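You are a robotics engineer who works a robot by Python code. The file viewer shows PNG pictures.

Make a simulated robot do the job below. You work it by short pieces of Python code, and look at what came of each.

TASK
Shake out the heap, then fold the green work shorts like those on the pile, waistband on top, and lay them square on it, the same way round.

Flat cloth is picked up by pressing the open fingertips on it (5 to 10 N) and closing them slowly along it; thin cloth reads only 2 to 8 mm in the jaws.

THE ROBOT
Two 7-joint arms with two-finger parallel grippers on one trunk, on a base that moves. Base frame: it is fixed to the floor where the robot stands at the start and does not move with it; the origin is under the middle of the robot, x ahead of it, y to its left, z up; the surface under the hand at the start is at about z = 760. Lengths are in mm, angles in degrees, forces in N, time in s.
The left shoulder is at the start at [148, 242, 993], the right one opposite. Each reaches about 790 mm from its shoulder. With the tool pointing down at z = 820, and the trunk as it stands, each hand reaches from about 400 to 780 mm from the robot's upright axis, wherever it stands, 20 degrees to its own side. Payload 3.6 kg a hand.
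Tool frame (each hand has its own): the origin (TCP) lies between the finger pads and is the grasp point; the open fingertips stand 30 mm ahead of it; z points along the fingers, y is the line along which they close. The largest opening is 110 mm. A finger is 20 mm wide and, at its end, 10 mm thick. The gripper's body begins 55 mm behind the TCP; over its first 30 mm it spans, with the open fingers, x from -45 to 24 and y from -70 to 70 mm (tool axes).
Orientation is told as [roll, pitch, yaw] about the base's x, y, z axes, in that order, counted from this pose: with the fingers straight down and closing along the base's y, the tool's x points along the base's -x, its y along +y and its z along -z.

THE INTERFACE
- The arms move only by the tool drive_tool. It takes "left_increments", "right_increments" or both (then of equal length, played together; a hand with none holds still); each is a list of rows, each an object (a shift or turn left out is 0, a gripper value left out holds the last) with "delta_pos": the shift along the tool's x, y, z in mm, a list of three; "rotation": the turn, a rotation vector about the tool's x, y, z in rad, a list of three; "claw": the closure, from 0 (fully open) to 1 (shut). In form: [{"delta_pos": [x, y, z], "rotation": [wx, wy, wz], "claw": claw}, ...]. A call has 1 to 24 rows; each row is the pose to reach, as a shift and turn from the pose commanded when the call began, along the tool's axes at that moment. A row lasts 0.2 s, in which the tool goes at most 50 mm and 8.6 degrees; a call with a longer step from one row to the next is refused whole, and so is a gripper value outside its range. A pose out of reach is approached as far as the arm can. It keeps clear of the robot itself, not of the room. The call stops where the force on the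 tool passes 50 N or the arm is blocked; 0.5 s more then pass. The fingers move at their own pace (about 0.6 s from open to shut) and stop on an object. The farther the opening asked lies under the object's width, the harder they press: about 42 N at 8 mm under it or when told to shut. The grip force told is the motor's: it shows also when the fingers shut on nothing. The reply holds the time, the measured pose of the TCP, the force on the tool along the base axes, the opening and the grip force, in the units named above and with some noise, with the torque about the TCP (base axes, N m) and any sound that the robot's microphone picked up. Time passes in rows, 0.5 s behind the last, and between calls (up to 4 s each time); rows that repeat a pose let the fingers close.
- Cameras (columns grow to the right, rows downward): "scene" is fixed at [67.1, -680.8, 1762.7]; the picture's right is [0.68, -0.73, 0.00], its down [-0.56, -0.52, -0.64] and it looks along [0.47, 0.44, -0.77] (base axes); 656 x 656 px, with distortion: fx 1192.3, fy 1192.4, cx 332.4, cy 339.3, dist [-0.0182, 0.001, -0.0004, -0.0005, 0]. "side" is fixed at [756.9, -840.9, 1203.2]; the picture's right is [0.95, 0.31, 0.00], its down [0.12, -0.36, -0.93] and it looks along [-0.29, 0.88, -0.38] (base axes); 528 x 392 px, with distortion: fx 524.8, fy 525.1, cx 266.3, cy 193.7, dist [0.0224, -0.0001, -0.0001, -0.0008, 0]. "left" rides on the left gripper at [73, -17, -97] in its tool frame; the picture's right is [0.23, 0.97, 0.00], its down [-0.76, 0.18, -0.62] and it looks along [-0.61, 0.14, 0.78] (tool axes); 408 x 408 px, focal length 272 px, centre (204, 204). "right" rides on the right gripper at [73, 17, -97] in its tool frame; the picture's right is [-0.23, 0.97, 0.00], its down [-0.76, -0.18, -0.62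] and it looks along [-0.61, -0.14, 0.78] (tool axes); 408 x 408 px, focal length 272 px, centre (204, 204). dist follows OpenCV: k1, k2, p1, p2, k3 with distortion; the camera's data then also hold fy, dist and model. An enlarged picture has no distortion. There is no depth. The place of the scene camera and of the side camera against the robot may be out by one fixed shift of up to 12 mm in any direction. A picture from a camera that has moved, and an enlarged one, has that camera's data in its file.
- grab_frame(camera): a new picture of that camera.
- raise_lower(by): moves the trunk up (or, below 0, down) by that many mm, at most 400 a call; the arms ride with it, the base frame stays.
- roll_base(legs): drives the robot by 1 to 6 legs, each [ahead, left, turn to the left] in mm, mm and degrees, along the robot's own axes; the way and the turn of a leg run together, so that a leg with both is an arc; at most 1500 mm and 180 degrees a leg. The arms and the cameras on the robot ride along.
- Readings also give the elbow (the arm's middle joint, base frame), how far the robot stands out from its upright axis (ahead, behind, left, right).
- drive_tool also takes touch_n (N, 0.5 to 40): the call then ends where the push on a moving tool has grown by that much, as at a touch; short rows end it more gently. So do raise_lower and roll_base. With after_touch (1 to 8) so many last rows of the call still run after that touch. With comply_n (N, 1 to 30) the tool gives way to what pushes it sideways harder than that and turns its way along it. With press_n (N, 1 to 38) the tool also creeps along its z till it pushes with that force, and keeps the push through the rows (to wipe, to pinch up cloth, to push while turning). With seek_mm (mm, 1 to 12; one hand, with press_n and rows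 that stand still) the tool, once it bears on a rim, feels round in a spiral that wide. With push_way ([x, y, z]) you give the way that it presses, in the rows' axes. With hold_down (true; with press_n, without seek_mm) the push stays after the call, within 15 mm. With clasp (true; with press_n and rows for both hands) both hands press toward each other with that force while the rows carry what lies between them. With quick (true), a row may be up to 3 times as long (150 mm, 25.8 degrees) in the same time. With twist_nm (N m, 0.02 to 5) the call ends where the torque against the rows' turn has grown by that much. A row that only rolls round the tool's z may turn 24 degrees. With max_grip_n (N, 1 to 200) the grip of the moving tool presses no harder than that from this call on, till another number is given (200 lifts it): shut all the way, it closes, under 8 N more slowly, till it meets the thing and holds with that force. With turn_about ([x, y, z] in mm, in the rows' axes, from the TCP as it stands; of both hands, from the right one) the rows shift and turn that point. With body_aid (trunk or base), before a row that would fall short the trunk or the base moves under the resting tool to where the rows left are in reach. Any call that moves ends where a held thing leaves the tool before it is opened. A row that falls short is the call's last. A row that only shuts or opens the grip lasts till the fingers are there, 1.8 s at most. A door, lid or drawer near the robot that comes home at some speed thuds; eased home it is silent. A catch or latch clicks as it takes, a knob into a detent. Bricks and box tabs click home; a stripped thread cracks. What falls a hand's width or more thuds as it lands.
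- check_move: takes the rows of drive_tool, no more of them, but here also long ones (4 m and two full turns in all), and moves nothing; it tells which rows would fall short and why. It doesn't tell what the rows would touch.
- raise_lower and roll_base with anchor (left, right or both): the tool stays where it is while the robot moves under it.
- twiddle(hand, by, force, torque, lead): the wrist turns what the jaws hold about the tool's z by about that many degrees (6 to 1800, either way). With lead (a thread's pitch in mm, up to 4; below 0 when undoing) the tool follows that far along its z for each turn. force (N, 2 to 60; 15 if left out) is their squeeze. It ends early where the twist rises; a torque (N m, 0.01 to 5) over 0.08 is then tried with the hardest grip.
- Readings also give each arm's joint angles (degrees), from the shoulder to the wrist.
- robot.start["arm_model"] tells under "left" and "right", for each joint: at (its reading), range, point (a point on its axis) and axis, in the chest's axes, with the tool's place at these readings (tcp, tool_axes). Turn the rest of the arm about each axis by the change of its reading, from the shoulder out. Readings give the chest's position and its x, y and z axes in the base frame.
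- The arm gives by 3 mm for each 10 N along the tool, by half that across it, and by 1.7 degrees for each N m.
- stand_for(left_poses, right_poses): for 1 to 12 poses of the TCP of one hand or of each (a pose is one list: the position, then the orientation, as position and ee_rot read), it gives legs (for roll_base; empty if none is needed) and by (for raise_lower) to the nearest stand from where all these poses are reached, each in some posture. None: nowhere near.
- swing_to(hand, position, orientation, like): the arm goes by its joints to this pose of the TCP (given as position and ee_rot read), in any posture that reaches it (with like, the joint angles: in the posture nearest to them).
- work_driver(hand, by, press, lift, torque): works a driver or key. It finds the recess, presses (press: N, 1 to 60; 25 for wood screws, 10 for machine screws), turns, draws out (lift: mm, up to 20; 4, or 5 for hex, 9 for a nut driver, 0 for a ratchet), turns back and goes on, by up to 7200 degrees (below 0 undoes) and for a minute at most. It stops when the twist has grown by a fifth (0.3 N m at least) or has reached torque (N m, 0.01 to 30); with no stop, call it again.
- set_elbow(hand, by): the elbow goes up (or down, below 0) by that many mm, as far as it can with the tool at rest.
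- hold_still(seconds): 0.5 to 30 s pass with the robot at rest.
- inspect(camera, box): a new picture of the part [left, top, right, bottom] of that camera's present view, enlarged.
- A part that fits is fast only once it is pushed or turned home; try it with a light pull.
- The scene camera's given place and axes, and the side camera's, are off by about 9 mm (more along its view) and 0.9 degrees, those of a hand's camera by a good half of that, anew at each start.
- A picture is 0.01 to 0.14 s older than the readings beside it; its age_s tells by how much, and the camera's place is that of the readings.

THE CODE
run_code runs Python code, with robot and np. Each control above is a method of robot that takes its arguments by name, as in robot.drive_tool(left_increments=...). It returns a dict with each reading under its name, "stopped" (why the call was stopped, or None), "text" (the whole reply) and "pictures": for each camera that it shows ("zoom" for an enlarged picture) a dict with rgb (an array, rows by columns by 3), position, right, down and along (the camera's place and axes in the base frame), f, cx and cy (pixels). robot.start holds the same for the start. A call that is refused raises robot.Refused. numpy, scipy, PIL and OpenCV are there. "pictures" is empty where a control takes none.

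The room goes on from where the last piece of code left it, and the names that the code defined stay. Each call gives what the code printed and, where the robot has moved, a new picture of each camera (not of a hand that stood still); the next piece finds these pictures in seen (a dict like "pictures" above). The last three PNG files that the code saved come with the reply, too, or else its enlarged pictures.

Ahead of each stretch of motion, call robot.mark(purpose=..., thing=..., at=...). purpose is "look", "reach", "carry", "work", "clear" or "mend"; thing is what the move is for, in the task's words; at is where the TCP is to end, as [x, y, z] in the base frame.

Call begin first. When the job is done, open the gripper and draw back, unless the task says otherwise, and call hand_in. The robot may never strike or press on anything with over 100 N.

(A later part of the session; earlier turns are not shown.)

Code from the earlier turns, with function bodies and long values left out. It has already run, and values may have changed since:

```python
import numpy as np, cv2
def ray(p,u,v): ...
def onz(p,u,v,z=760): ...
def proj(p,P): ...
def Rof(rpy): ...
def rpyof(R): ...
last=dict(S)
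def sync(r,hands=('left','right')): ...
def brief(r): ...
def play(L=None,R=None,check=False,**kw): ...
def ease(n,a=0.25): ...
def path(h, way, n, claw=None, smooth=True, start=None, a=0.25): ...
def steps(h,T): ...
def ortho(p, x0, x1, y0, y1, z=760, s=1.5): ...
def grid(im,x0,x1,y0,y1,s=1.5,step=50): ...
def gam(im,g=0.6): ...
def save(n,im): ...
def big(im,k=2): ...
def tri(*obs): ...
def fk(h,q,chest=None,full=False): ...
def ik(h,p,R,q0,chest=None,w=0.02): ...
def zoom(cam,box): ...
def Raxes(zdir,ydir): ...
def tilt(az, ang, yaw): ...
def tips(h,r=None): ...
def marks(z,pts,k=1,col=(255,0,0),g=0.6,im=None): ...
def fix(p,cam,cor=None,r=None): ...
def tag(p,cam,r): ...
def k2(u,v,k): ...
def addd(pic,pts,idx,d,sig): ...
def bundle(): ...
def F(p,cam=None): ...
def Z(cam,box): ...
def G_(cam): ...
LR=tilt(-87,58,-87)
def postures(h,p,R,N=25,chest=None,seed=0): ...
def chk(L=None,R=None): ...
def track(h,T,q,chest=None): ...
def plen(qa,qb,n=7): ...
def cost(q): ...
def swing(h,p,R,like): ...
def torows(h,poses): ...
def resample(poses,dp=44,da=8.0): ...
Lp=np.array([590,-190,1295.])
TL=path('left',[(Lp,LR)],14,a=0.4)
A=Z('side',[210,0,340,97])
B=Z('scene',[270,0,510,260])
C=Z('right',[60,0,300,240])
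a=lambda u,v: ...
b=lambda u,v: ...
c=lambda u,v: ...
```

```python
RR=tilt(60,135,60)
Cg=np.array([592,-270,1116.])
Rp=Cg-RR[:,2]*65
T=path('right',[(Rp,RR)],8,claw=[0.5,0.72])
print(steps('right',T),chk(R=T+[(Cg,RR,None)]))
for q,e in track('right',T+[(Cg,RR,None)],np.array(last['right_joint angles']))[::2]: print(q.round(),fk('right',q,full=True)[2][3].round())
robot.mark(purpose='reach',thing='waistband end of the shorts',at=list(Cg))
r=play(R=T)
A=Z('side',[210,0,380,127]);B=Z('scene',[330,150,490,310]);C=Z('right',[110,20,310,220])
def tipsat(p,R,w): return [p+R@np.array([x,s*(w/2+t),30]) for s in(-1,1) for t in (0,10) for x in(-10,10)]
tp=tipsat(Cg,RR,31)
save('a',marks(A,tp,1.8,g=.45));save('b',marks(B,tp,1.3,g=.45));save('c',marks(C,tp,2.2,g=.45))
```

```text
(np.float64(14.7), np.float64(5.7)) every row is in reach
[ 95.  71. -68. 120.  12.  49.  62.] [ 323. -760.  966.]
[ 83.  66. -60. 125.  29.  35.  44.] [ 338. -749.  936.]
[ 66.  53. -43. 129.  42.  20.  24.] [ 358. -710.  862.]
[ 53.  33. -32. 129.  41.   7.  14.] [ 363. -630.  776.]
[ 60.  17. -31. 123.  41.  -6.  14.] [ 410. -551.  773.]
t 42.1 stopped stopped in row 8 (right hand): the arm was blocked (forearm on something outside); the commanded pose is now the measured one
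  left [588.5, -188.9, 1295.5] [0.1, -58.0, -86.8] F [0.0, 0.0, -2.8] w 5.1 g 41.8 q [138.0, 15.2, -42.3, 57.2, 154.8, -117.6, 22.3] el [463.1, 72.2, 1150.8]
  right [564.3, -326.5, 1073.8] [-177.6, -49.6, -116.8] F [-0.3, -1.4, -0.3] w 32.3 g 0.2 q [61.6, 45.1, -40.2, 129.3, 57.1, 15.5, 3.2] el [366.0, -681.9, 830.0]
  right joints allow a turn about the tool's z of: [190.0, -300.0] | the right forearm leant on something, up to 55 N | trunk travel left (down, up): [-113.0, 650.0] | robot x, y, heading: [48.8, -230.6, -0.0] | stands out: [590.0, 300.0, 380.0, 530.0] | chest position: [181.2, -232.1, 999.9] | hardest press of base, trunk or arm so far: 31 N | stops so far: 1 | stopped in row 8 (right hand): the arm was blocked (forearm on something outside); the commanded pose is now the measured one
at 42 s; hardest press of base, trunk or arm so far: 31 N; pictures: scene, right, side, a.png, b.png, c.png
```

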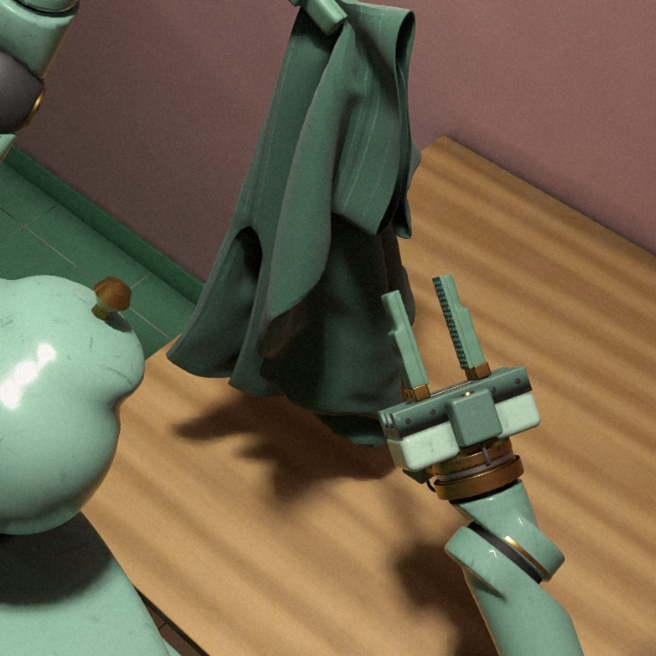

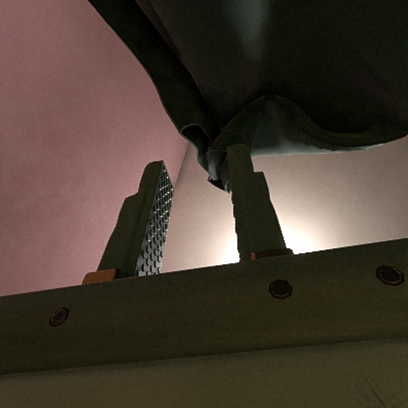

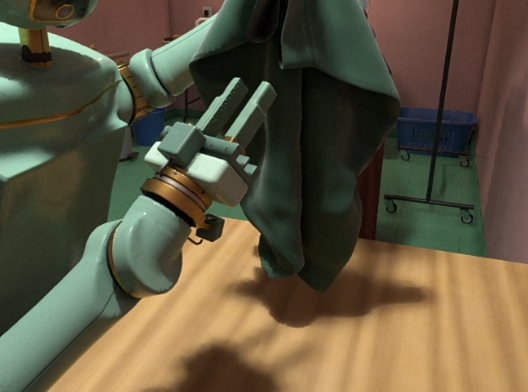

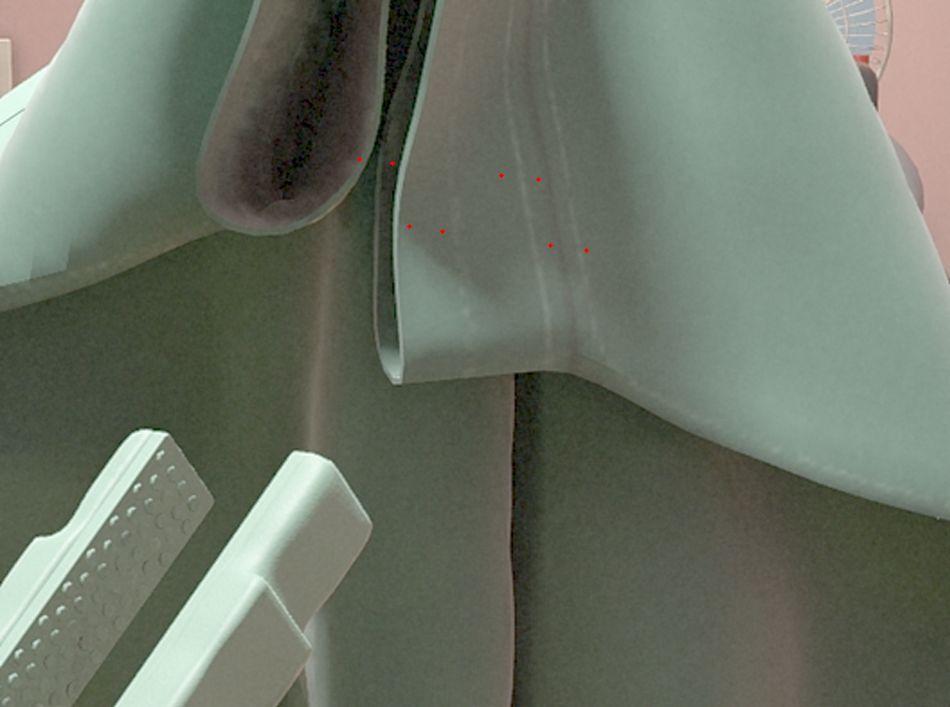

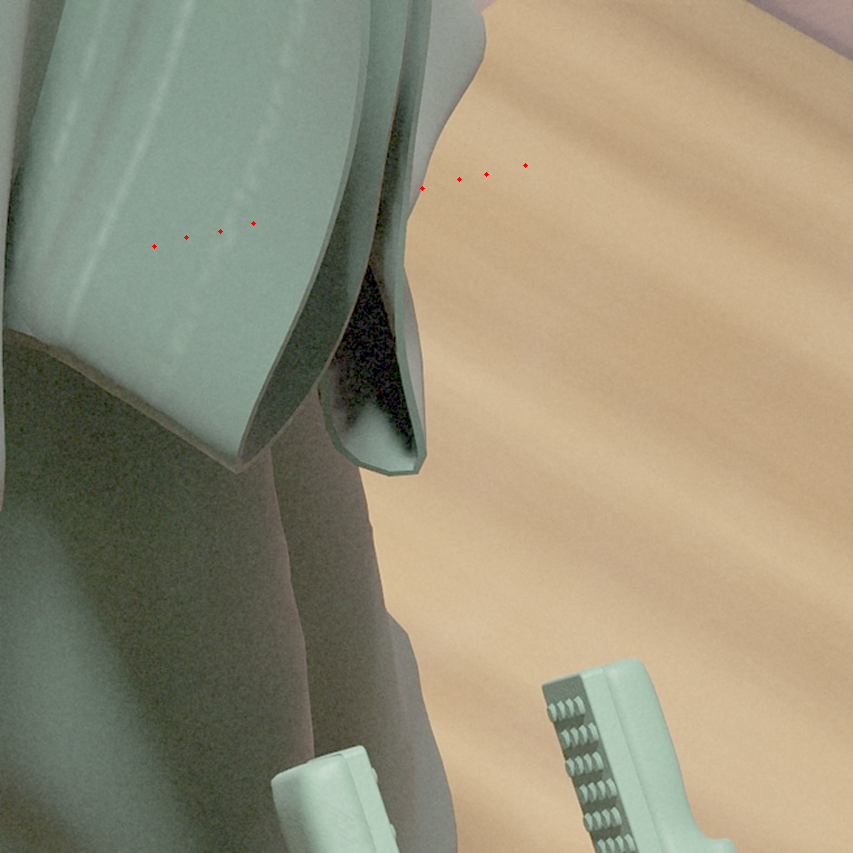

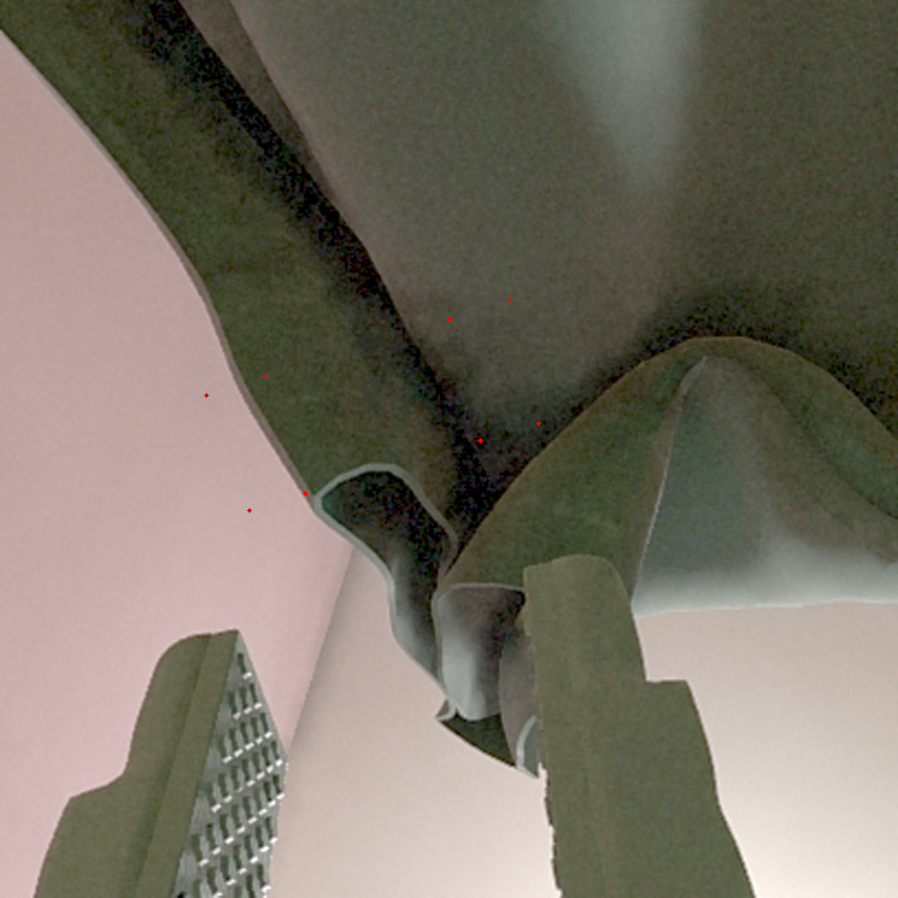

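```python
robot.mark(purpose='mend',thing='right elbow off the table',at=list(last['right_position']))
r=robot.set_elbow(hand='right',by=170);sync(r,('right',));brief(r)
def safe(h,T,verbose=True):
    tr=track(h,T,np.array(last[h+'_joint angles']));E=np.array([fk(h,q,full=True)[2][3] for q,e in tr]);W=np.array([fk(h,q,full=True)[2][5] for q,e in tr])
    bad=[i for i in range(len(T)) if E[i][2]<870 and E[i][0]>260]
    if verbose: print(h,'steps',steps(h,T),'elbow zmin',E[:,2].min().round(),'end',E[-1].round(),'wrist zmin',W[:,2].min().round(),'q end',tr[-1][0].round(),'ik err',round(max(e for q,e in tr),1),'bad',bad)
    return not bad
RR=tilt(60,131,60)
T=path('right',[(Rp,RR),(Cg,RR)],8)
safe('right',T)
```

```text
t 43.9 stopped None
  left [588.7, -188.8, 1295.3] [0.0, -58.0, -86.8] F [0.0, 0.0, -2.4] w 5.1 g 41.7 q [138.0, 15.2, -42.3, 57.2, 154.8, -117.6, 22.3] el [463.1, 72.2, 1150.8]
  right [564.4, -326.3, 1073.8] [-177.3, -49.7, -117.2] F [-0.5, -1.2, -0.3] w 32.3 g 0.1 q [113.8, 57.2, -101.9, 129.4, 75.7, 57.1, -25.3] el [390.9, -721.2, 996.0]
  trunk travel left (down, up): [-113.0, 650.0] | robot x, y, heading: [48.8, -230.6, -0.0] | stands out: [590.0, 300.0, 380.0, 560.0] | chest position: [181.1, -232.2, 1000.0] | hardest press of base, trunk or arm so far: 31 N | stops so far: 1
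right steps (np.float64(17.2), np.float64(2.2)) elbow zmin 988.0 end [ 441. -671. 1016.] wrist zmin 946.0 q end [117.  44. -97. 125.  96.  58. -42.] ik err 0.0 bad []
at 44 s; hardest press of base, trunk or arm so far: 31 N; pictures: scene, side
```

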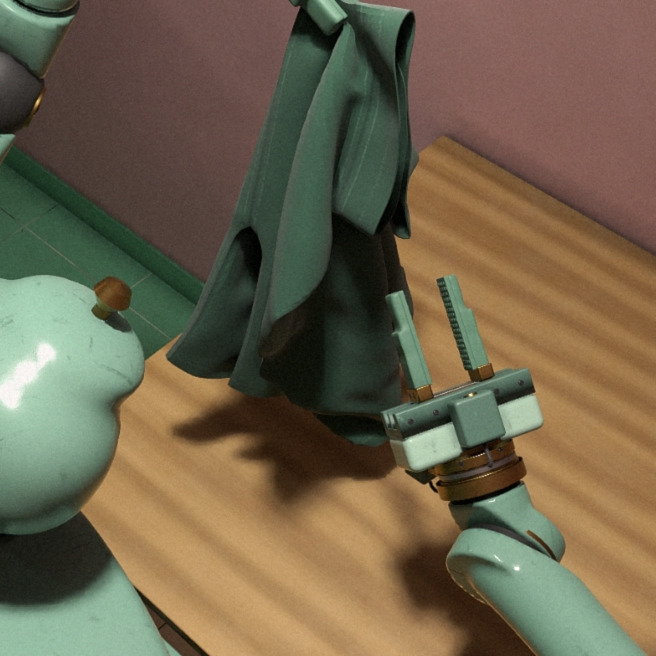

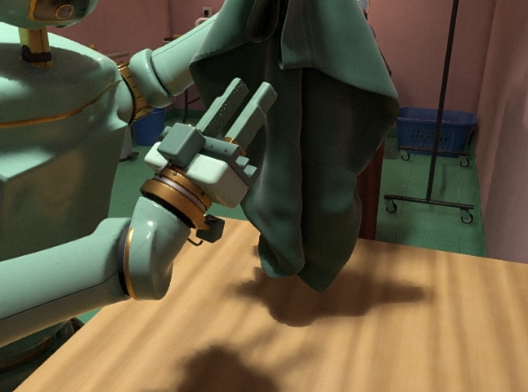

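```python
RR=tilt(60,133,60)
Cg=np.array([594,-271,1116.])
T=path('right',[(Cg-RR[:,2]*50,RR),(Cg,RR)],7,claw=0.7)
if safe('right',T) and 'every row' in chk(R=T):
    robot.mark(purpose='reach',thing='waistband end of the shorts',at=list(Cg))
    r=play(R=T)
A=Z('side',[220,0,350,97]);B=Z('scene',[310,130,470,290]);C=Z('right',[110,60,310,260])
save('a',big(gam(A['rgb'],.45),1.8));save('b',big(gam(B['rgb'],.5),1.3));save('c',big(gam(C['rgb'],.45),2.2))
```

```text
right steps (np.float64(15.0), np.float64(2.4)) elbow zmin 990.0 end [ 444. -668. 1010.] wrist zmin 950.0 q end [116.  44. -97. 123.  93.  60. -41.] ik err 0.0 bad []
t 46.5 stopped None
  left [588.4, -188.8, 1295.5] [0.1, -58.0, -86.8] F [0.0, 0.0, -2.5] w 5.1 g 41.7 q [138.3, 15.1, -42.3, 57.0, 154.9, -117.7, 22.4] el [463.1, 72.2, 1150.8]
  right [593.9, -270.9, 1115.7] [-179.9, -46.9, -119.8] F [-0.5, -1.5, -0.2] w 32.3 g 0.2 q [116.1, 43.5, -96.7, 123.5, 93.3, 59.5, -41.2] el [443.9, -668.1, 1010.1]
  right joints allow a turn about the tool's z of: [210.0, -130.0] | trunk travel left (down, up): [-113.0, 650.0] | robot x, y, heading: [48.8, -230.6, -0.0] | stands out: [590.0, 300.0, 380.0, 500.0] | chest position: [181.5, -232.1, 998.9] | hardest press of base, trunk or arm so far: 31 N | stops so far: 1
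at 47 s; hardest press of base, trunk or arm so far: 31 N; pictures: scene, right, side, a.png, b.png, c.png
```

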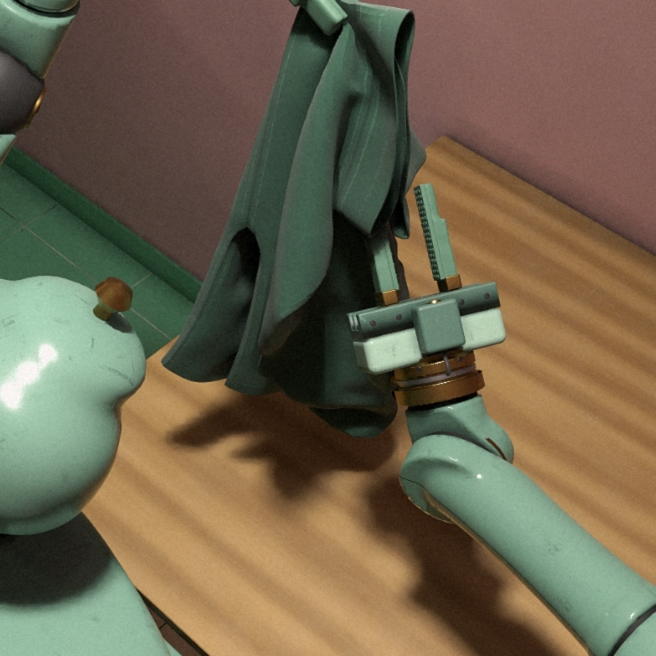

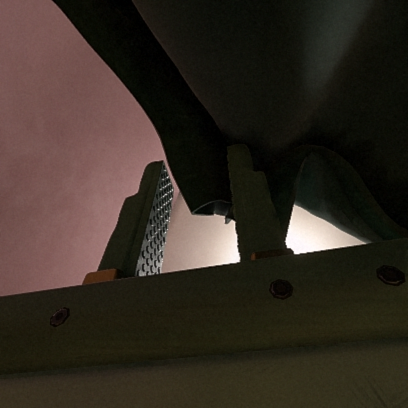

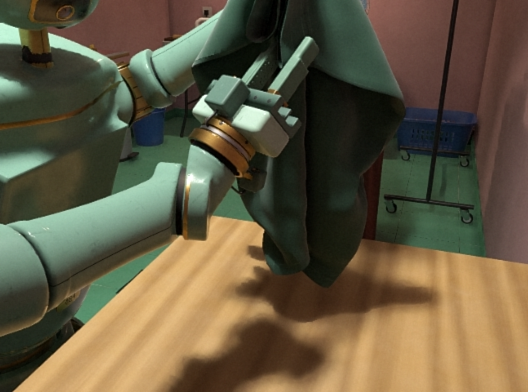

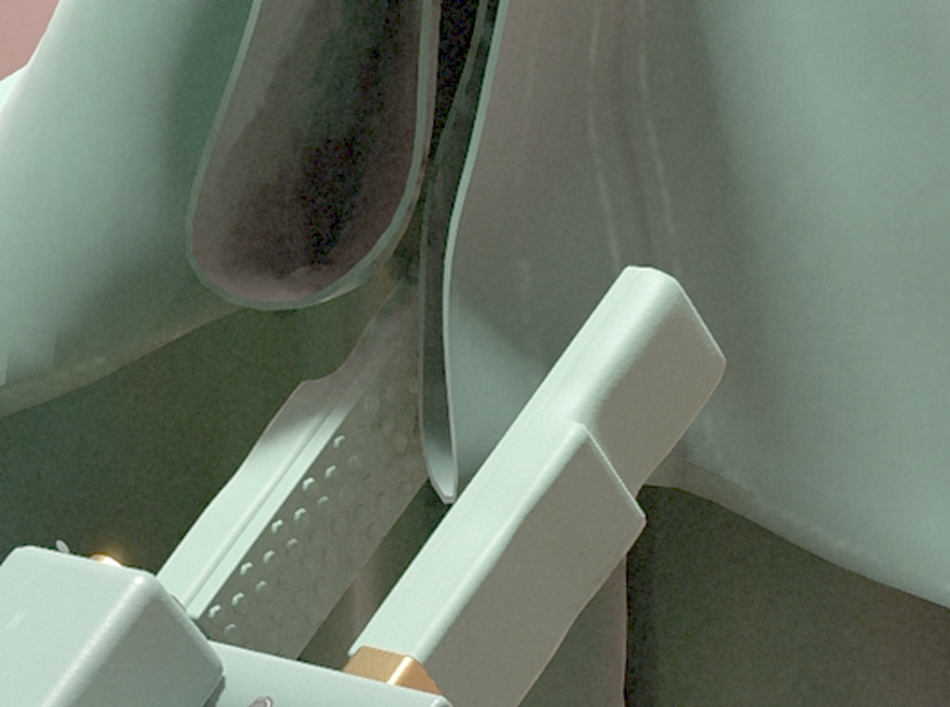

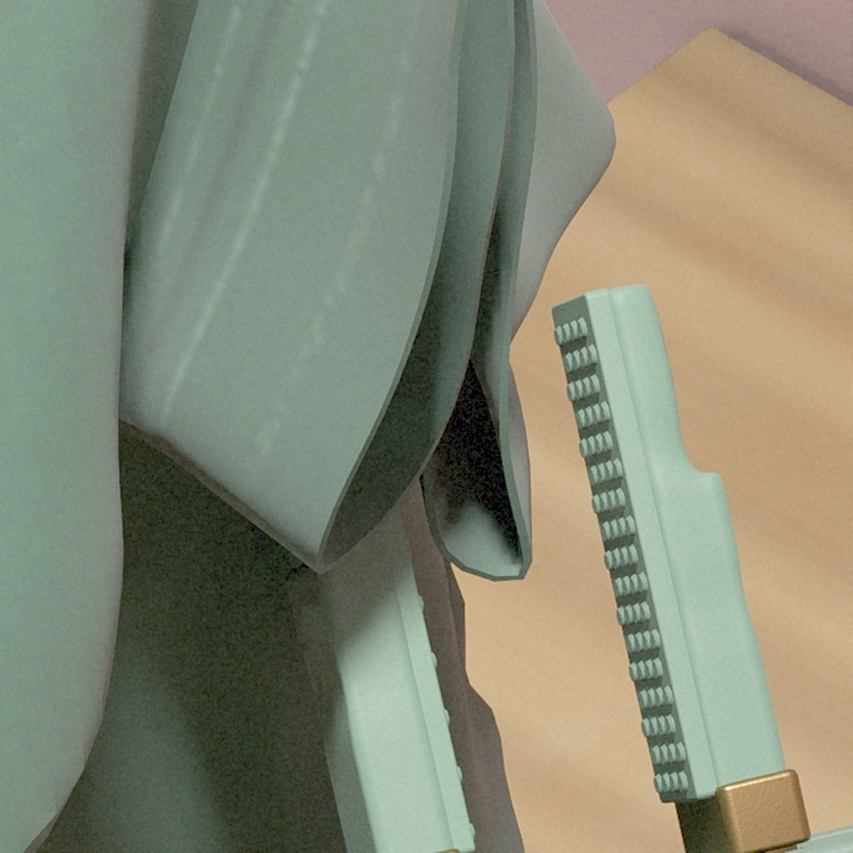

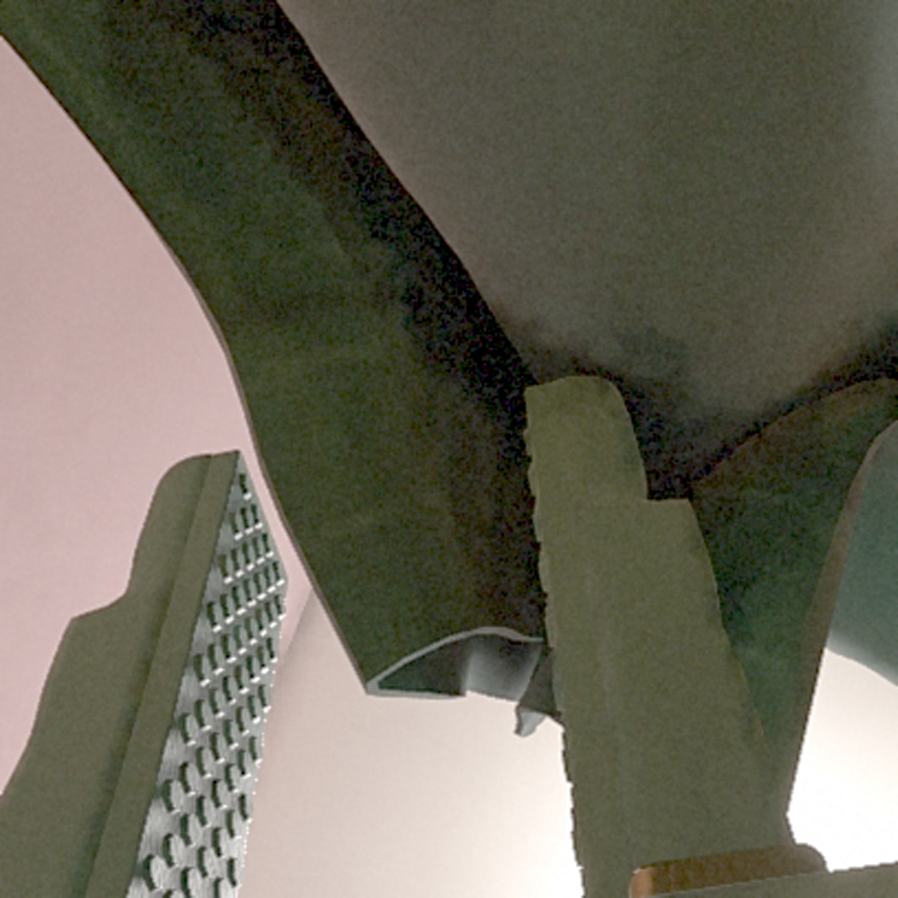

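```python
robot.mark(purpose='reach',thing='waistband end of the shorts',at=list(Cg))
r=play(R=[(Cg,RR,1.0)])
TR=path('right',[([590,-340,1180],tilt(90,115,90)),([560,-390,1270],tilt(95,80,95)),([540,-380,1335],tilt(75,52,85))],24)
safe('right',TR);print([q.round().tolist() for q,e in track('right',TR,np.array(last['right_joint angles']))[::4]])
```

```text
t 47.2 stopped None
  left [588.5, -188.8, 1295.3] [0.1, -58.0, -86.8] F [0.0, -0.1, -2.8] w 5.1 g 42.0 q [138.2, 15.1, -42.3, 57.0, 154.9, -117.7, 22.3] el [463.1, 72.2, 1150.8]
  right [594.0, -271.4, 1116.2] [179.9, -46.9, -119.7] F [-0.3, -1.3, -0.1] w 3.1 g 42.1 q [116.2, 43.7, -96.6, 123.6, 93.5, 59.5, -41.2] el [442.9, -668.9, 1010.0]
  right joints allow a turn about the tool's z of: [210.0, -130.0] | trunk travel left (down, up): [-113.0, 650.0] | robot x, y, heading: [48.8, -230.6, -0.0] | stands out: [590.0, 300.0, 380.0, 500.0] | chest position: [181.5, -232.1, 998.9] | hardest press of base, trunk or arm so far: 31 N | stops so far: 1
right steps (np.float64(17.9), np.float64(5.3)) elbow zmin 1013.0 end [ 344. -620. 1228.] wrist zmin 990.0 q end [170.  33. -94.  58. -64. 112. 110.] ik err 0.0 bad []
[[117.0, 44.0, -97.0, 123.0, 93.0, 58.0, -39.0], [127.0, 52.0, -102.0, 119.0, 77.0, 46.0, -1.0], [147.0, 53.0, -116.0, 106.0, 40.0, 57.0, 49.0], [169.0, 50.0, -129.0, 92.0, 13.0, 72.0, 78.0], [170.0, 45.0, -115.0, 75.0, -21.0, 88.0, 100.0], [170.0, 37.0, -99.0, 63.0, -52.0, 104.0, 110.0]]
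at 47 s; hardest press of base, trunk or arm so far: 31 N; pictures: scene, right, side
```

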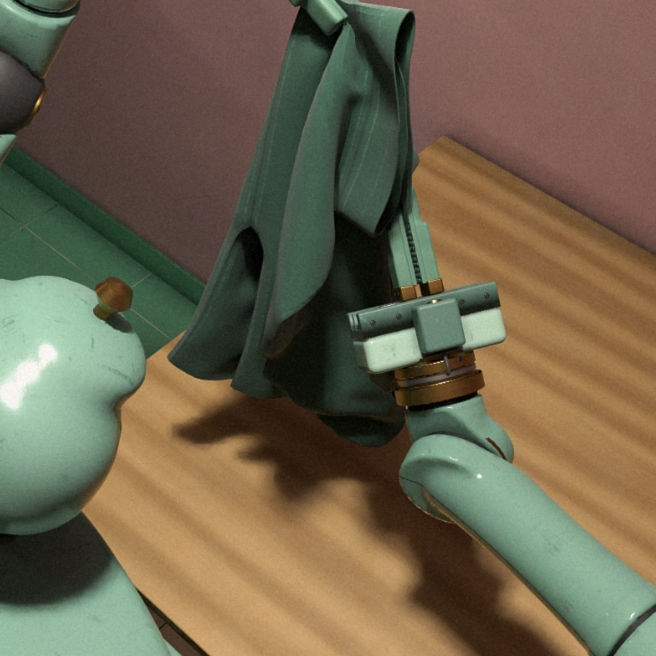

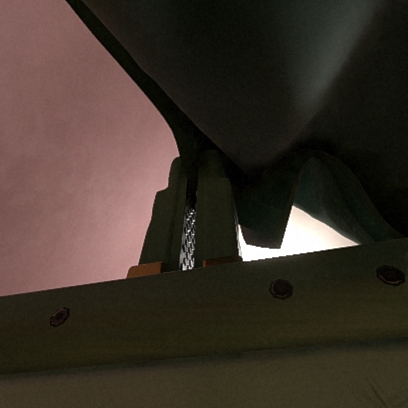

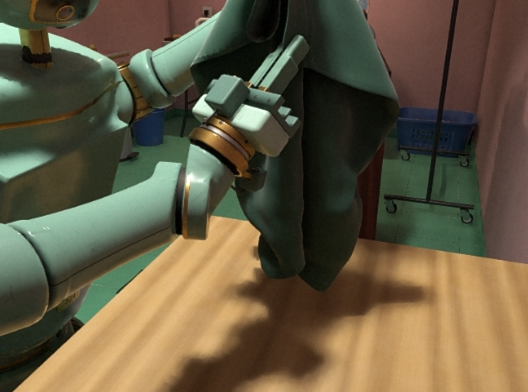

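```python
Rp=np.array([550,-375,1310.]);RR=tilt(78,60,85)
TR=path('right',[([590,-340,1180],tilt(90,115,90)),([565,-385,1260],tilt(95,82,95)),(Rp,RR)],18)
Lq=np.array([570,-215,1215.]);LQ=tilt(-70,62,-70)
TL=path('left',[([585,-195,1280],None),(Lq,LQ)],18)
Lb=np.array([520,-80,1190.]);LB=tilt(-55,70,-55)
TL2=[(Lq,LQ,0.55),(Lq,LQ,0.55)]+path('left',[(Lb,LB)],4,claw=0.55,start=(Lq,LQ))
print([round(np.linalg.norm((a[0]+30*a[1][:,2])-(b[0]+30*b[1][:,2]))) for a,b in zip(TL,TR)])
TLa=TL+TL2;TRa=TR+[TR[-1]]*6
ok=safe('right',TRa)&safe('left',TLa);txt=chk(L=TLa,R=TRa);print(txt)
if ok and 'every row' in txt:
    robot.mark(purpose='work',thing='shake out the heap: take the shorts by the waistband',at=list(Rp))
    r=play(L=TLa,R=TRa)
```

```text
[144, 138, 130, 120, 111, 105, 100, 100, 104, 111, 120, 126, 131, 136, 141, 144, 146, 146]
right steps (np.float64(20.5), np.float64(6.5)) elbow zmin 1014.0 end [ 337. -652. 1209.] wrist zmin 991.0 q end [ 170.   40. -101.   70.  -47.   93.  115.] ik err 0.0 bad []
left steps (np.float64(44.6), np.float64(5.2)) elbow zmin 1032.0 end [ 398.  249. 1032.] wrist zmin 1255.0 q end [115.  53. -32. 121. 127. -88.  50.] ik err 0.0 bad []
every row is in reach
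t 55.0 stopped None
  left [517.6, -79.2, 1190.6] [0.6, -69.8, -55.3] F [0.2, -0.1, 0.4] w 49.3 g 0.2 q [116.6, 54.1, -33.5, 121.5, 127.3, -86.8, 49.8] el [391.9, 253.1, 1036.1]
  right [550.7, -375.7, 1309.5] [-11.5, -59.3, 91.7] F [0.2, -0.3, -3.0] w 3.1 g 42.1 q [169.6, 40.0, -101.1, 70.2, -47.0, 93.6, 115.2] el [336.9, -652.9, 1210.2]
  left joints allow a turn about the tool's z of: [270.0, -140.0] | right joints allow a turn about the tool's z of: [50.0, -290.0] | trunk travel left (down, up): [-113.0, 650.0] | robot x, y, heading: [48.8, -230.6, -0.0] | stands out: [550.0, 300.0, 560.0, 490.0] | chest position: [181.1, -232.2, 1000.1] | hardest press of base, trunk or arm so far: 31 N | stops so far: 1
at 55 s; hardest press of base, trunk or arm so far: 31 N; pictures: scene, right, left, side
```

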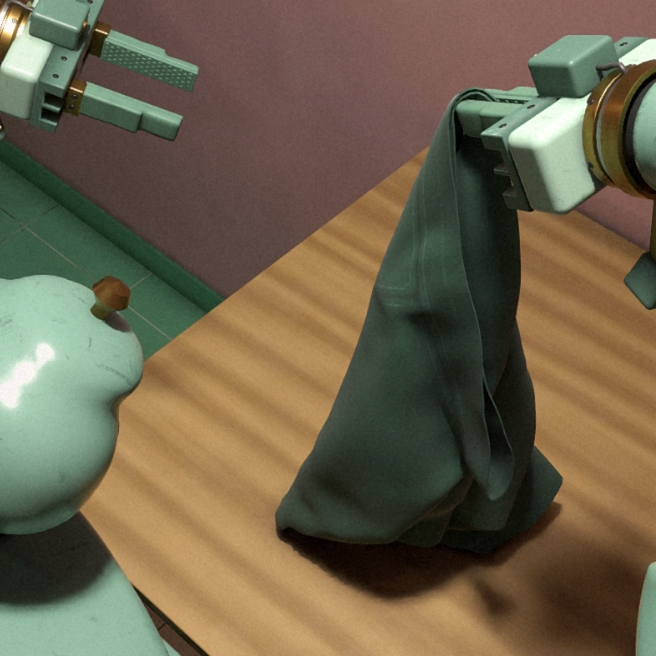

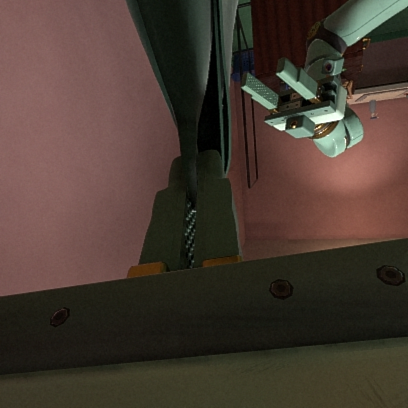

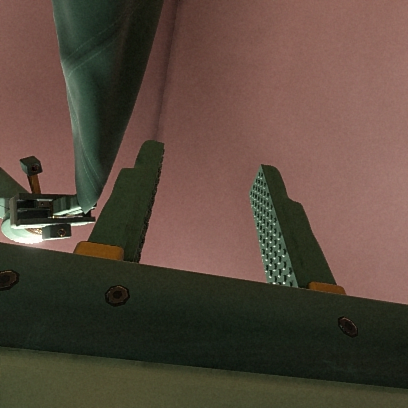

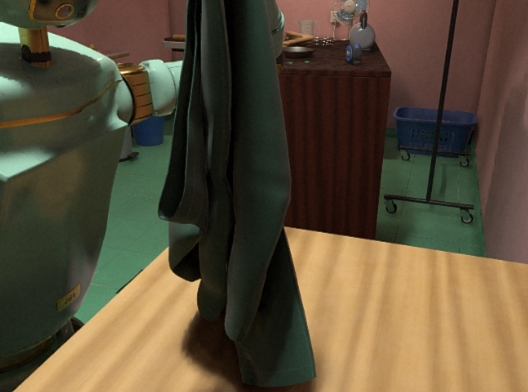

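```python
A=Z('side',[130,130,290,250]);B=Z('scene',[400,340,590,530]);C=Z('scene',[380,60,560,240])
save('a',big(gam(A['rgb'],.45),1.8));save('b',big(gam(B['rgb'],.5),1.3));save('c',big(gam(C['rgb'],.5),1.3))
```

```text
at 58 s; hardest press of base, trunk or arm so far: 31 N; pictures: a.png, b.png, c.png
```

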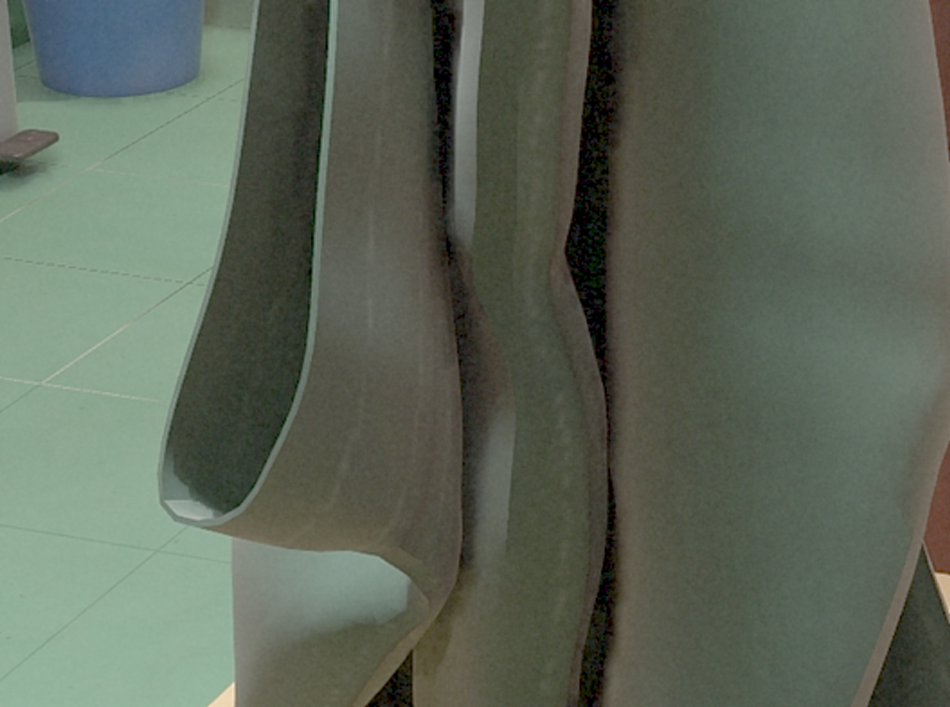

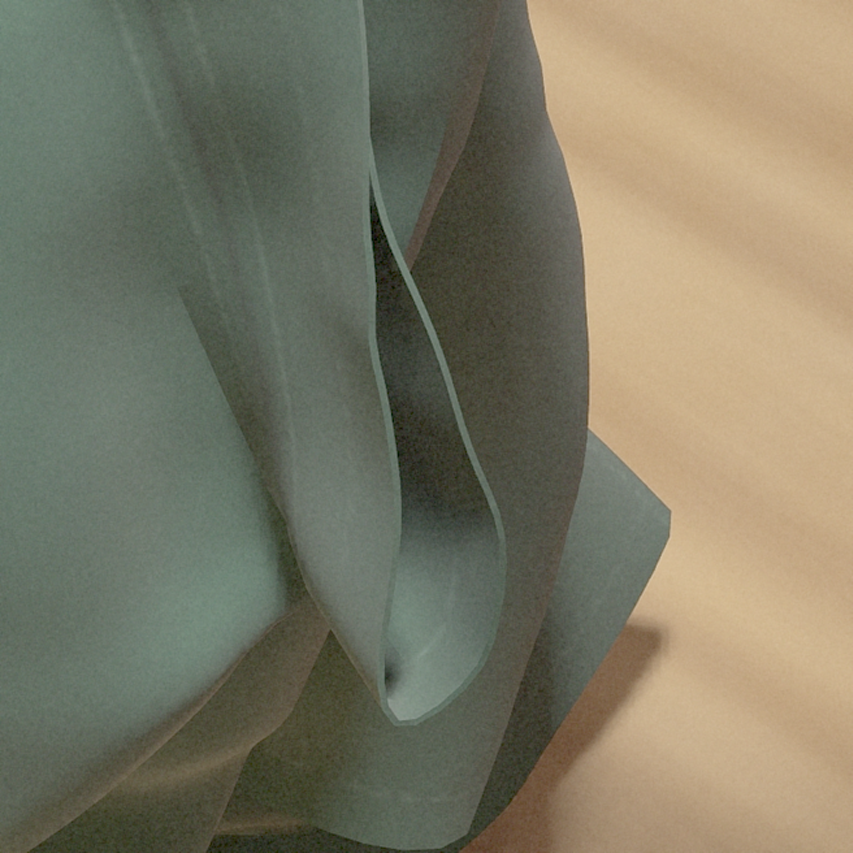

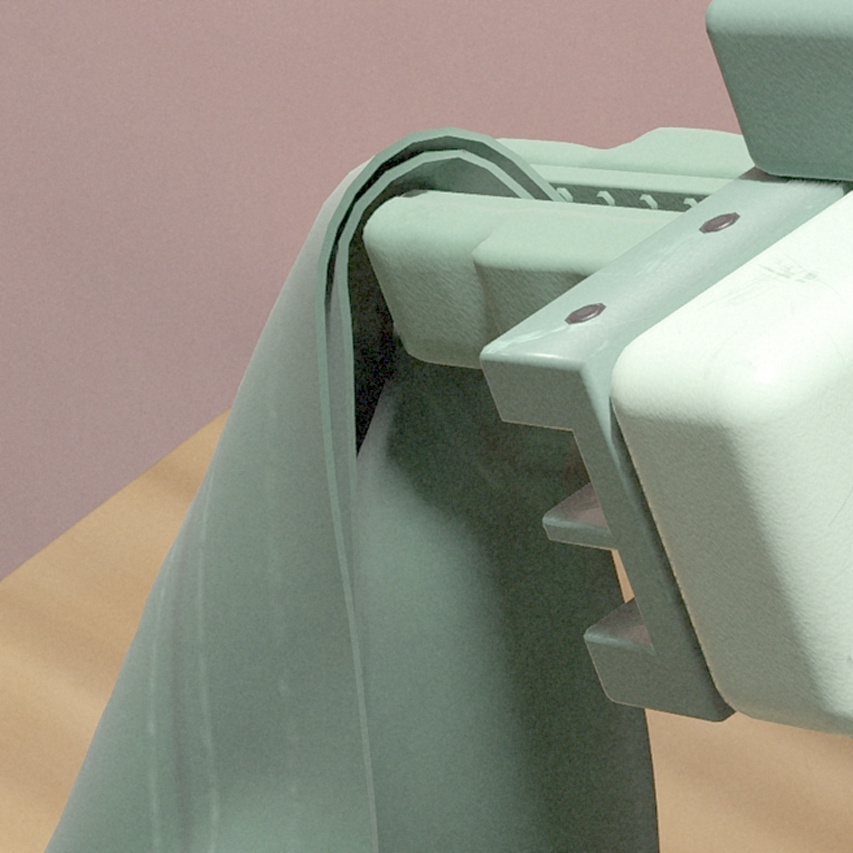

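```python
a=lambda u,v:(A,*k2(u,v,1.8));b=lambda u,v:(B,*k2(u,v,1.3))
print('corner',tri(a(175,518),b(398,720)));print('wide',tri(a(305,370),b(503,545)));print('seam',tri(a(375,553),b(315,600)))
for p,az,t,yaw in [([600,-330,1310],20,60,25),([600,-330,1310],-5,60,0),([620,-330,1310],-20,75,-15),([560,-330,1290],0,45,20),([620,-450,1310],-10,70,-5),([640,-380,1330],-30,85,-25)]:
    T=path('right',[(p,tilt(az,t,yaw))],16);print(p,az,t);safe('right',T);print('   ',chk(R=T))
```

```text
corner (array([ 519.4, -428.3,  980. ]), [0.1, 0.1])
wide (array([ 543.9, -428.1, 1008.9]), [1.4, 1.4])
seam (array([ 539.5, -396. ,  961.9]), [0.0, 0.0])
[600, -330, 1310] 20 60
right steps (np.float64(5.1), np.float64(4.5)) elbow zmin 1179.0 end [ 431. -569. 1181.] wrist zmin 1404.0 q end [ 147.   22.  -52.   83. -150.  126.  172.] ik err 9.6 bad []
    every row is in reach
[600, -330, 1310] -5 60
right steps (np.float64(5.1), np.float64(6.4)) elbow zmin 1179.0 end [ 400. -527. 1227.] wrist zmin 1404.0 q end [ 158.   15.  -67.   72. -164.  142.  172.] ik err 25.3 bad []
    right hand would fall short: row 14, 15, 16 (row 14: joint 5, 7 at its end (1 is at the shoulder); short by 5.0 mm and 5.0 degrees; another posture of the arm reaches the last pose; with body_aid the robot looks for a place from which the rows are in reach)
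[620, -330, 1310] -20 75
right steps (np.float64(6.3), np.float64(7.6)) elbow zmin 1154.0 end [ 370. -470. 1255.] wrist zmin 1376.0 q end [ 167.    5.  -83.   56. -164.  137.  172.] ik err 87.7 bad []
    right hand would fall short: row 11, 12, 13, 14, 15, 16 (row 11: joint 5, 7 at its end (1 is at the shoulder); short by 7.0 mm and 8.0 degrees; another posture of the arm reaches the last pose; with body_aid the robot looks for a place from which the rows are in reach)
[560, -330, 1290] 0 45
right steps (np.float64(3.8), np.float64(5.5)) elbow zmin 1210.0 end [ 353. -553. 1254.] wrist zmin 1406.0 q end [ 170.   20.  -85.   76. -126.  129.  172.] ik err 0.0 bad []
    every row is in reach
[620, -450, 1310] -10 70
right steps (np.float64(7.8), np.float64(6.8)) elbow zmin 1152.0 end [ 392. -624. 1189.] wrist zmin 1380.0 q end [ 154.   33.  -65.   86. -164.  132.  172.] ik err 35.0 bad []
    right hand would fall short: row 14, 15, 16 (row 14: joint 5, 7 at its end (1 is at the shoulder); short by 5.0 mm and 6.0 degrees; another posture of the arm reaches the last pose; with body_aid the robot looks for a place from which the rows are in reach)
[640, -380, 1330] -30 85
right steps (np.float64(7.0), np.float64(8.4)) elbow zmin 1150.0 end [ 365. -435. 1256.] wrist zmin 1370.0 q end [ 169.   -2.  -93.   39. -164.  127.  172.] ik err 109.3 bad []
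    right hand would fall short: row 10, 11, 12, 13, 14, 15, 16 (row 10: joint 5, 7 at its end (1 is at the shoulder); short by 3.0 mm and 4.0 degrees; another posture of the arm reaches the last pose; with body_aid the robot looks for a place from which the rows are in reach)
at 58 s; hardest press of base, trunk or arm so far: 31 N; pictures: scene, side
```

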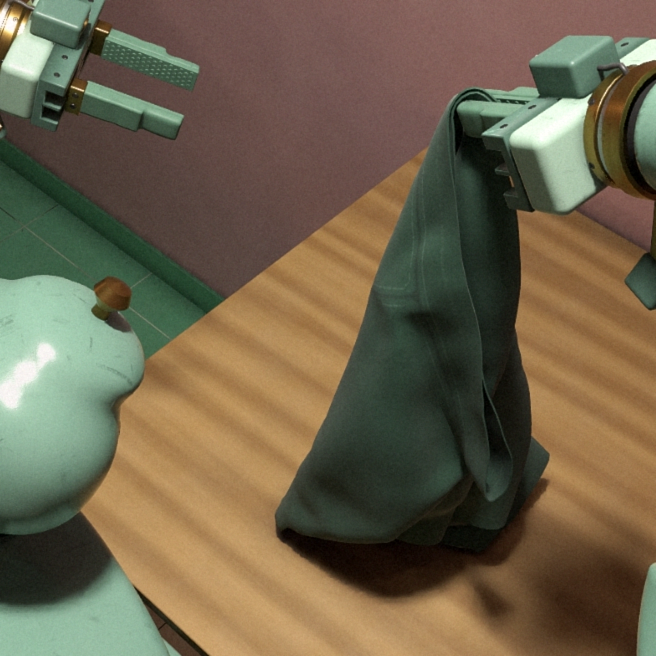

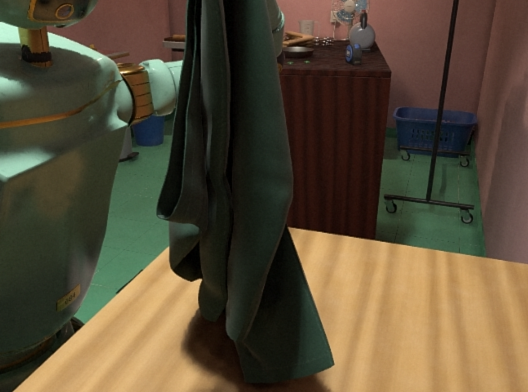

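```python
robot.mark(purpose='work',thing='shake out the heap: lift the shorts clear',at=[550,-375,1500])
r=robot.raise_lower(by=200);sync(r);brief(r);print(r['chest axes'])
for p,az,t,yaw in [([620,-200,1460],25,58,28),([600,-220,1460],15,52,25),([640,-180,1450],20,60,25)]:
    T=path('right',[(p,tilt(az,t,yaw))],16);print(p,az,t);safe('right',T);print('   ',chk(R=T))
```

```text
t 61.2 stopped None
  left [519.5, -79.4, 1389.4] [0.5, -70.1, -55.4] F [0.5, -0.1, -0.2] w 49.3 g 0.1 q [104.0, 51.5, -43.7, 109.2, 122.7, -78.9, 34.5] el [326.9, 241.0, 1240.8]
  right [552.1, -376.3, 1508.3] [-11.5, -59.7, 91.6] F [0.3, -0.7, -2.8] w 3.1 g 41.8 q [141.6, 29.4, -85.5, 48.2, -65.5, 106.2, 105.2] el [323.1, -602.1, 1397.1]
  trunk travel left (down, up): [-313.0, 450.0] | robot x, y, heading: [48.8, -230.6, -0.0] | stands out: [550.0, 300.0, 550.0, 430.0] | chest position: [101.2, -231.9, 1199.8] | hardest press of base, trunk or arm so far: 31 N | stops so far: 1
[[0.9905, -0.0021, -0.1374], [0.0021, 1.0, 0.0], [0.1374, -0.0003, 0.9905]]
[620, -200, 1460] 25 58
right steps (np.float64(14.9), np.float64(4.2)) elbow zmin 1395.0 end [ 244. -417. 1479.] wrist zmin 1563.0 q end [ 169.   -7. -147.   58.  -26.   52.  172.] ik err 8.1 bad []
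    every row is in reach
[600, -220, 1460] 15 52
right steps (np.float64(13.0), np.float64(4.7)) elbow zmin 1396.0 end [ 237. -407. 1480.] wrist zmin 1582.0 q end [ 170.   -9. -147.   55.  -37.   67.  172.] ik err 9.9 bad []
    every row is in reach
[640, -180, 1450] 20 60
right steps (np.float64(17.0), np.float64(4.5)) elbow zmin 1395.0 end [ 278. -387. 1453.] wrist zmin 1552.0 q end [ 161.  -13. -147.   43.  -33.   60.  172.] ik err 26.3 bad []
    right hand would fall short: row 16 (row 16: joint 5, 7 at its end (1 is at the shoulder); short by 6.0 mm and 2.0 degrees; another posture of the arm reaches the last pose; with body_aid the robot looks for a place from which the rows are in reach)
at 62 s; hardest press of base, trunk or arm so far: 31 N; pictures: scene, right, left, side
```

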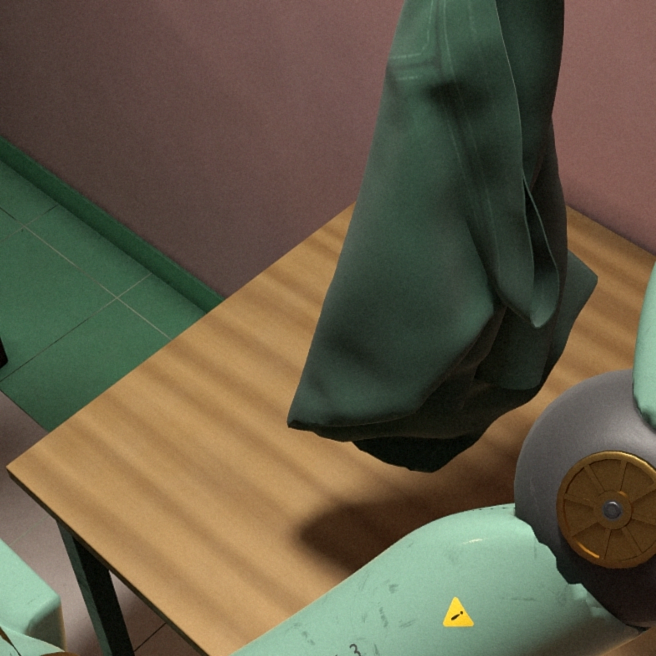

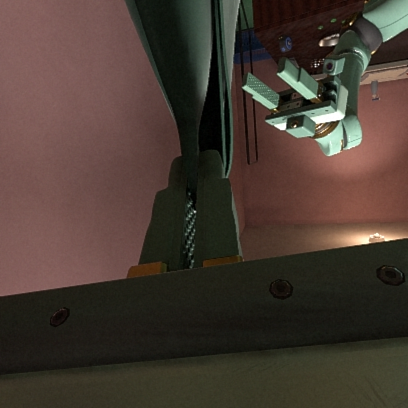

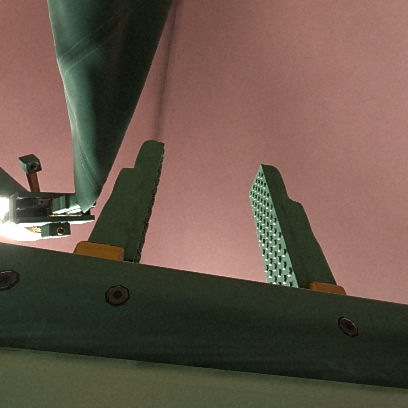

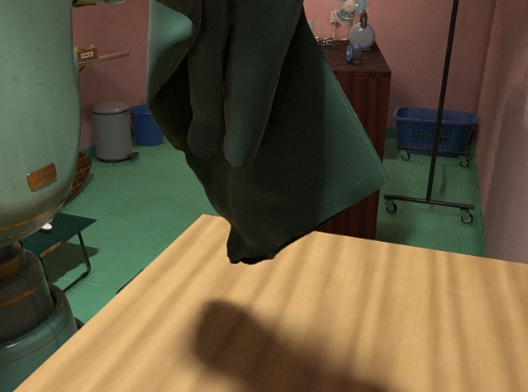

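```python
Rp=np.array([620,-220,1450.]);RR=tilt(26,57,30)
TR=path('right',[(Rp,RR)],18,a=0.45)
Lp=np.array([460,-130,1090.]);LR=tilt(-25,108,-25)
TL=path('left',[([490,-60,1230],tilt(-40,90,-40)),(Lp,LR)],18,claw=0.55)
ok=safe('right',TR)&safe('left',TL+[(np.array([555,-212,1125.]),LR,None)]);txt=chk(L=TL+[(np.array([555,-212,1125.]),LR,None)],R=TR+[TR[-1]]);print(txt)
if ok and 'every row' in txt:
    robot.mark(purpose='reach',thing='other waistband end of the shorts',at=list(Lp))
    r=play(L=TL,R=TR)
```

```text
right steps (np.float64(14.8), np.float64(4.4)) elbow zmin 1395.0 end [ 238. -436. 1485.] wrist zmin 1554.0 q end [ 170.   -4. -147.   65.  -27.   48.  172.] ik err 1.5 bad []
left steps (np.float64(130.3), np.float64(3.3)) elbow zmin 903.0 end [225.  36. 903.] wrist zmin 1031.0 q end [ 23.   8. -37. 124. -21. -34.  47.] ik err 30.5 bad []
left hand would fall short: row 9, 10, 11, 12, 13, 14, 15, 16, 17, 18, 19 (row 9: joint 4 at its end (1 is at the shoulder); short by 15.0 mm and 2.0 degrees; another posture of the arm reaches the last pose; with body_aid the robot looks for a place from which the rows are in reach)
at 65 s; hardest press of base, trunk or arm so far: 31 N; pictures: scene, side
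```

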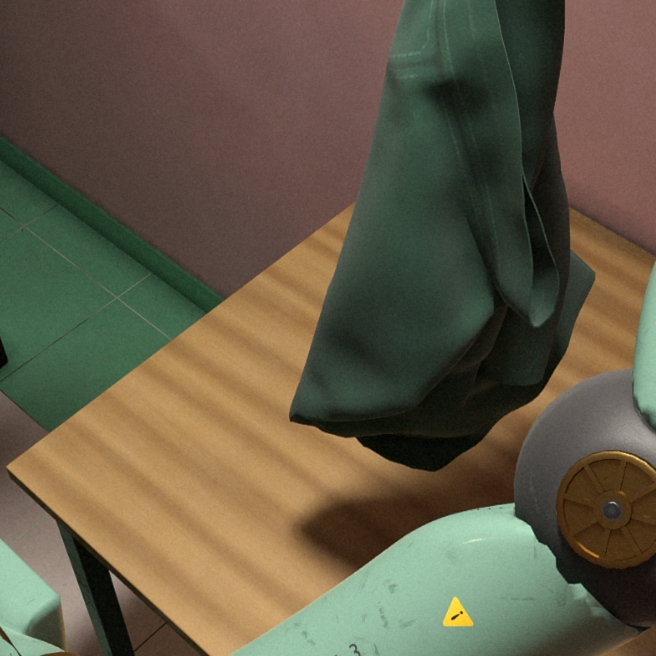

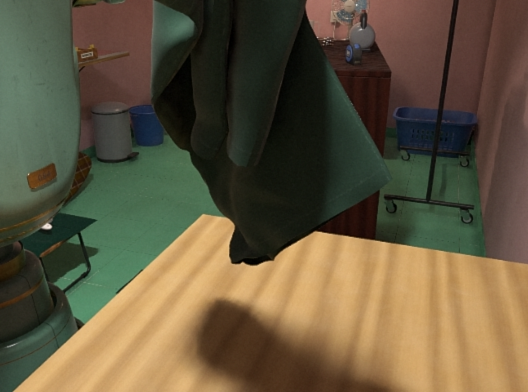

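```python
Rp=np.array([640,-290,1450.]);RR=tilt(24,58,30)
TR=path('right',[(Rp,RR)],18,a=0.45);safe('right',TR);print(chk(R=TR))
Cl=np.array([577,-286,1122.])
for az,t,via in [(-30,108,[560,-130,1240]),(-40,108,[560,-130,1240]),(-35,100,[550,-140,1240])]:
    LR=tilt(az,t,az);Lp=Cl-LR[:,2]*100
    TL=path('left',[(via,tilt(-45,85,-45)),(Lp,LR)],18,claw=0.55)
    print(Lp.round());safe('left',TL+[(Cl,LR,None)]);print(chk(L=TL+[(Cl,LR,None)]))
```

```text
right steps (np.float64(11.2), np.float64(4.5)) elbow zmin 1393.0 end [ 247. -492. 1483.] wrist zmin 1551.0 q end [ 168.    6. -144.   69.  -38.   47.  172.] ik err 0.2 bad []
every row is in reach
[ 495. -238. 1091.]
left steps (np.float64(100.0), np.float64(3.4)) elbow zmin 889.0 end [256.  -9. 915.] wrist zmin 1032.0 q end [ 29.   0. -42. 111. -25. -30.  48.] ik err 0.0 bad []
every row is in reach
[ 504. -225. 1091.]
left steps (np.float64(100.0), np.float64(3.0)) elbow zmin 900.0 end [271.  19. 922.] wrist zmin 1032.0 q end [ 32.   5. -41. 111.  -4. -22.  35.] ik err 0.0 bad []
every row is in reach
[ 496. -230. 1105.]
left steps (np.float64(100.0), np.float64(2.5)) elbow zmin 919.0 end [302.  40. 943.] wrist zmin 1072.0 q end [ 40.  10. -49. 115.  -7. -43.  54.] ik err 0.0 bad []
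every row is in reach
at 65 s; hardest press of base, trunk or arm so far: 31 N; pictures: scene, side
```

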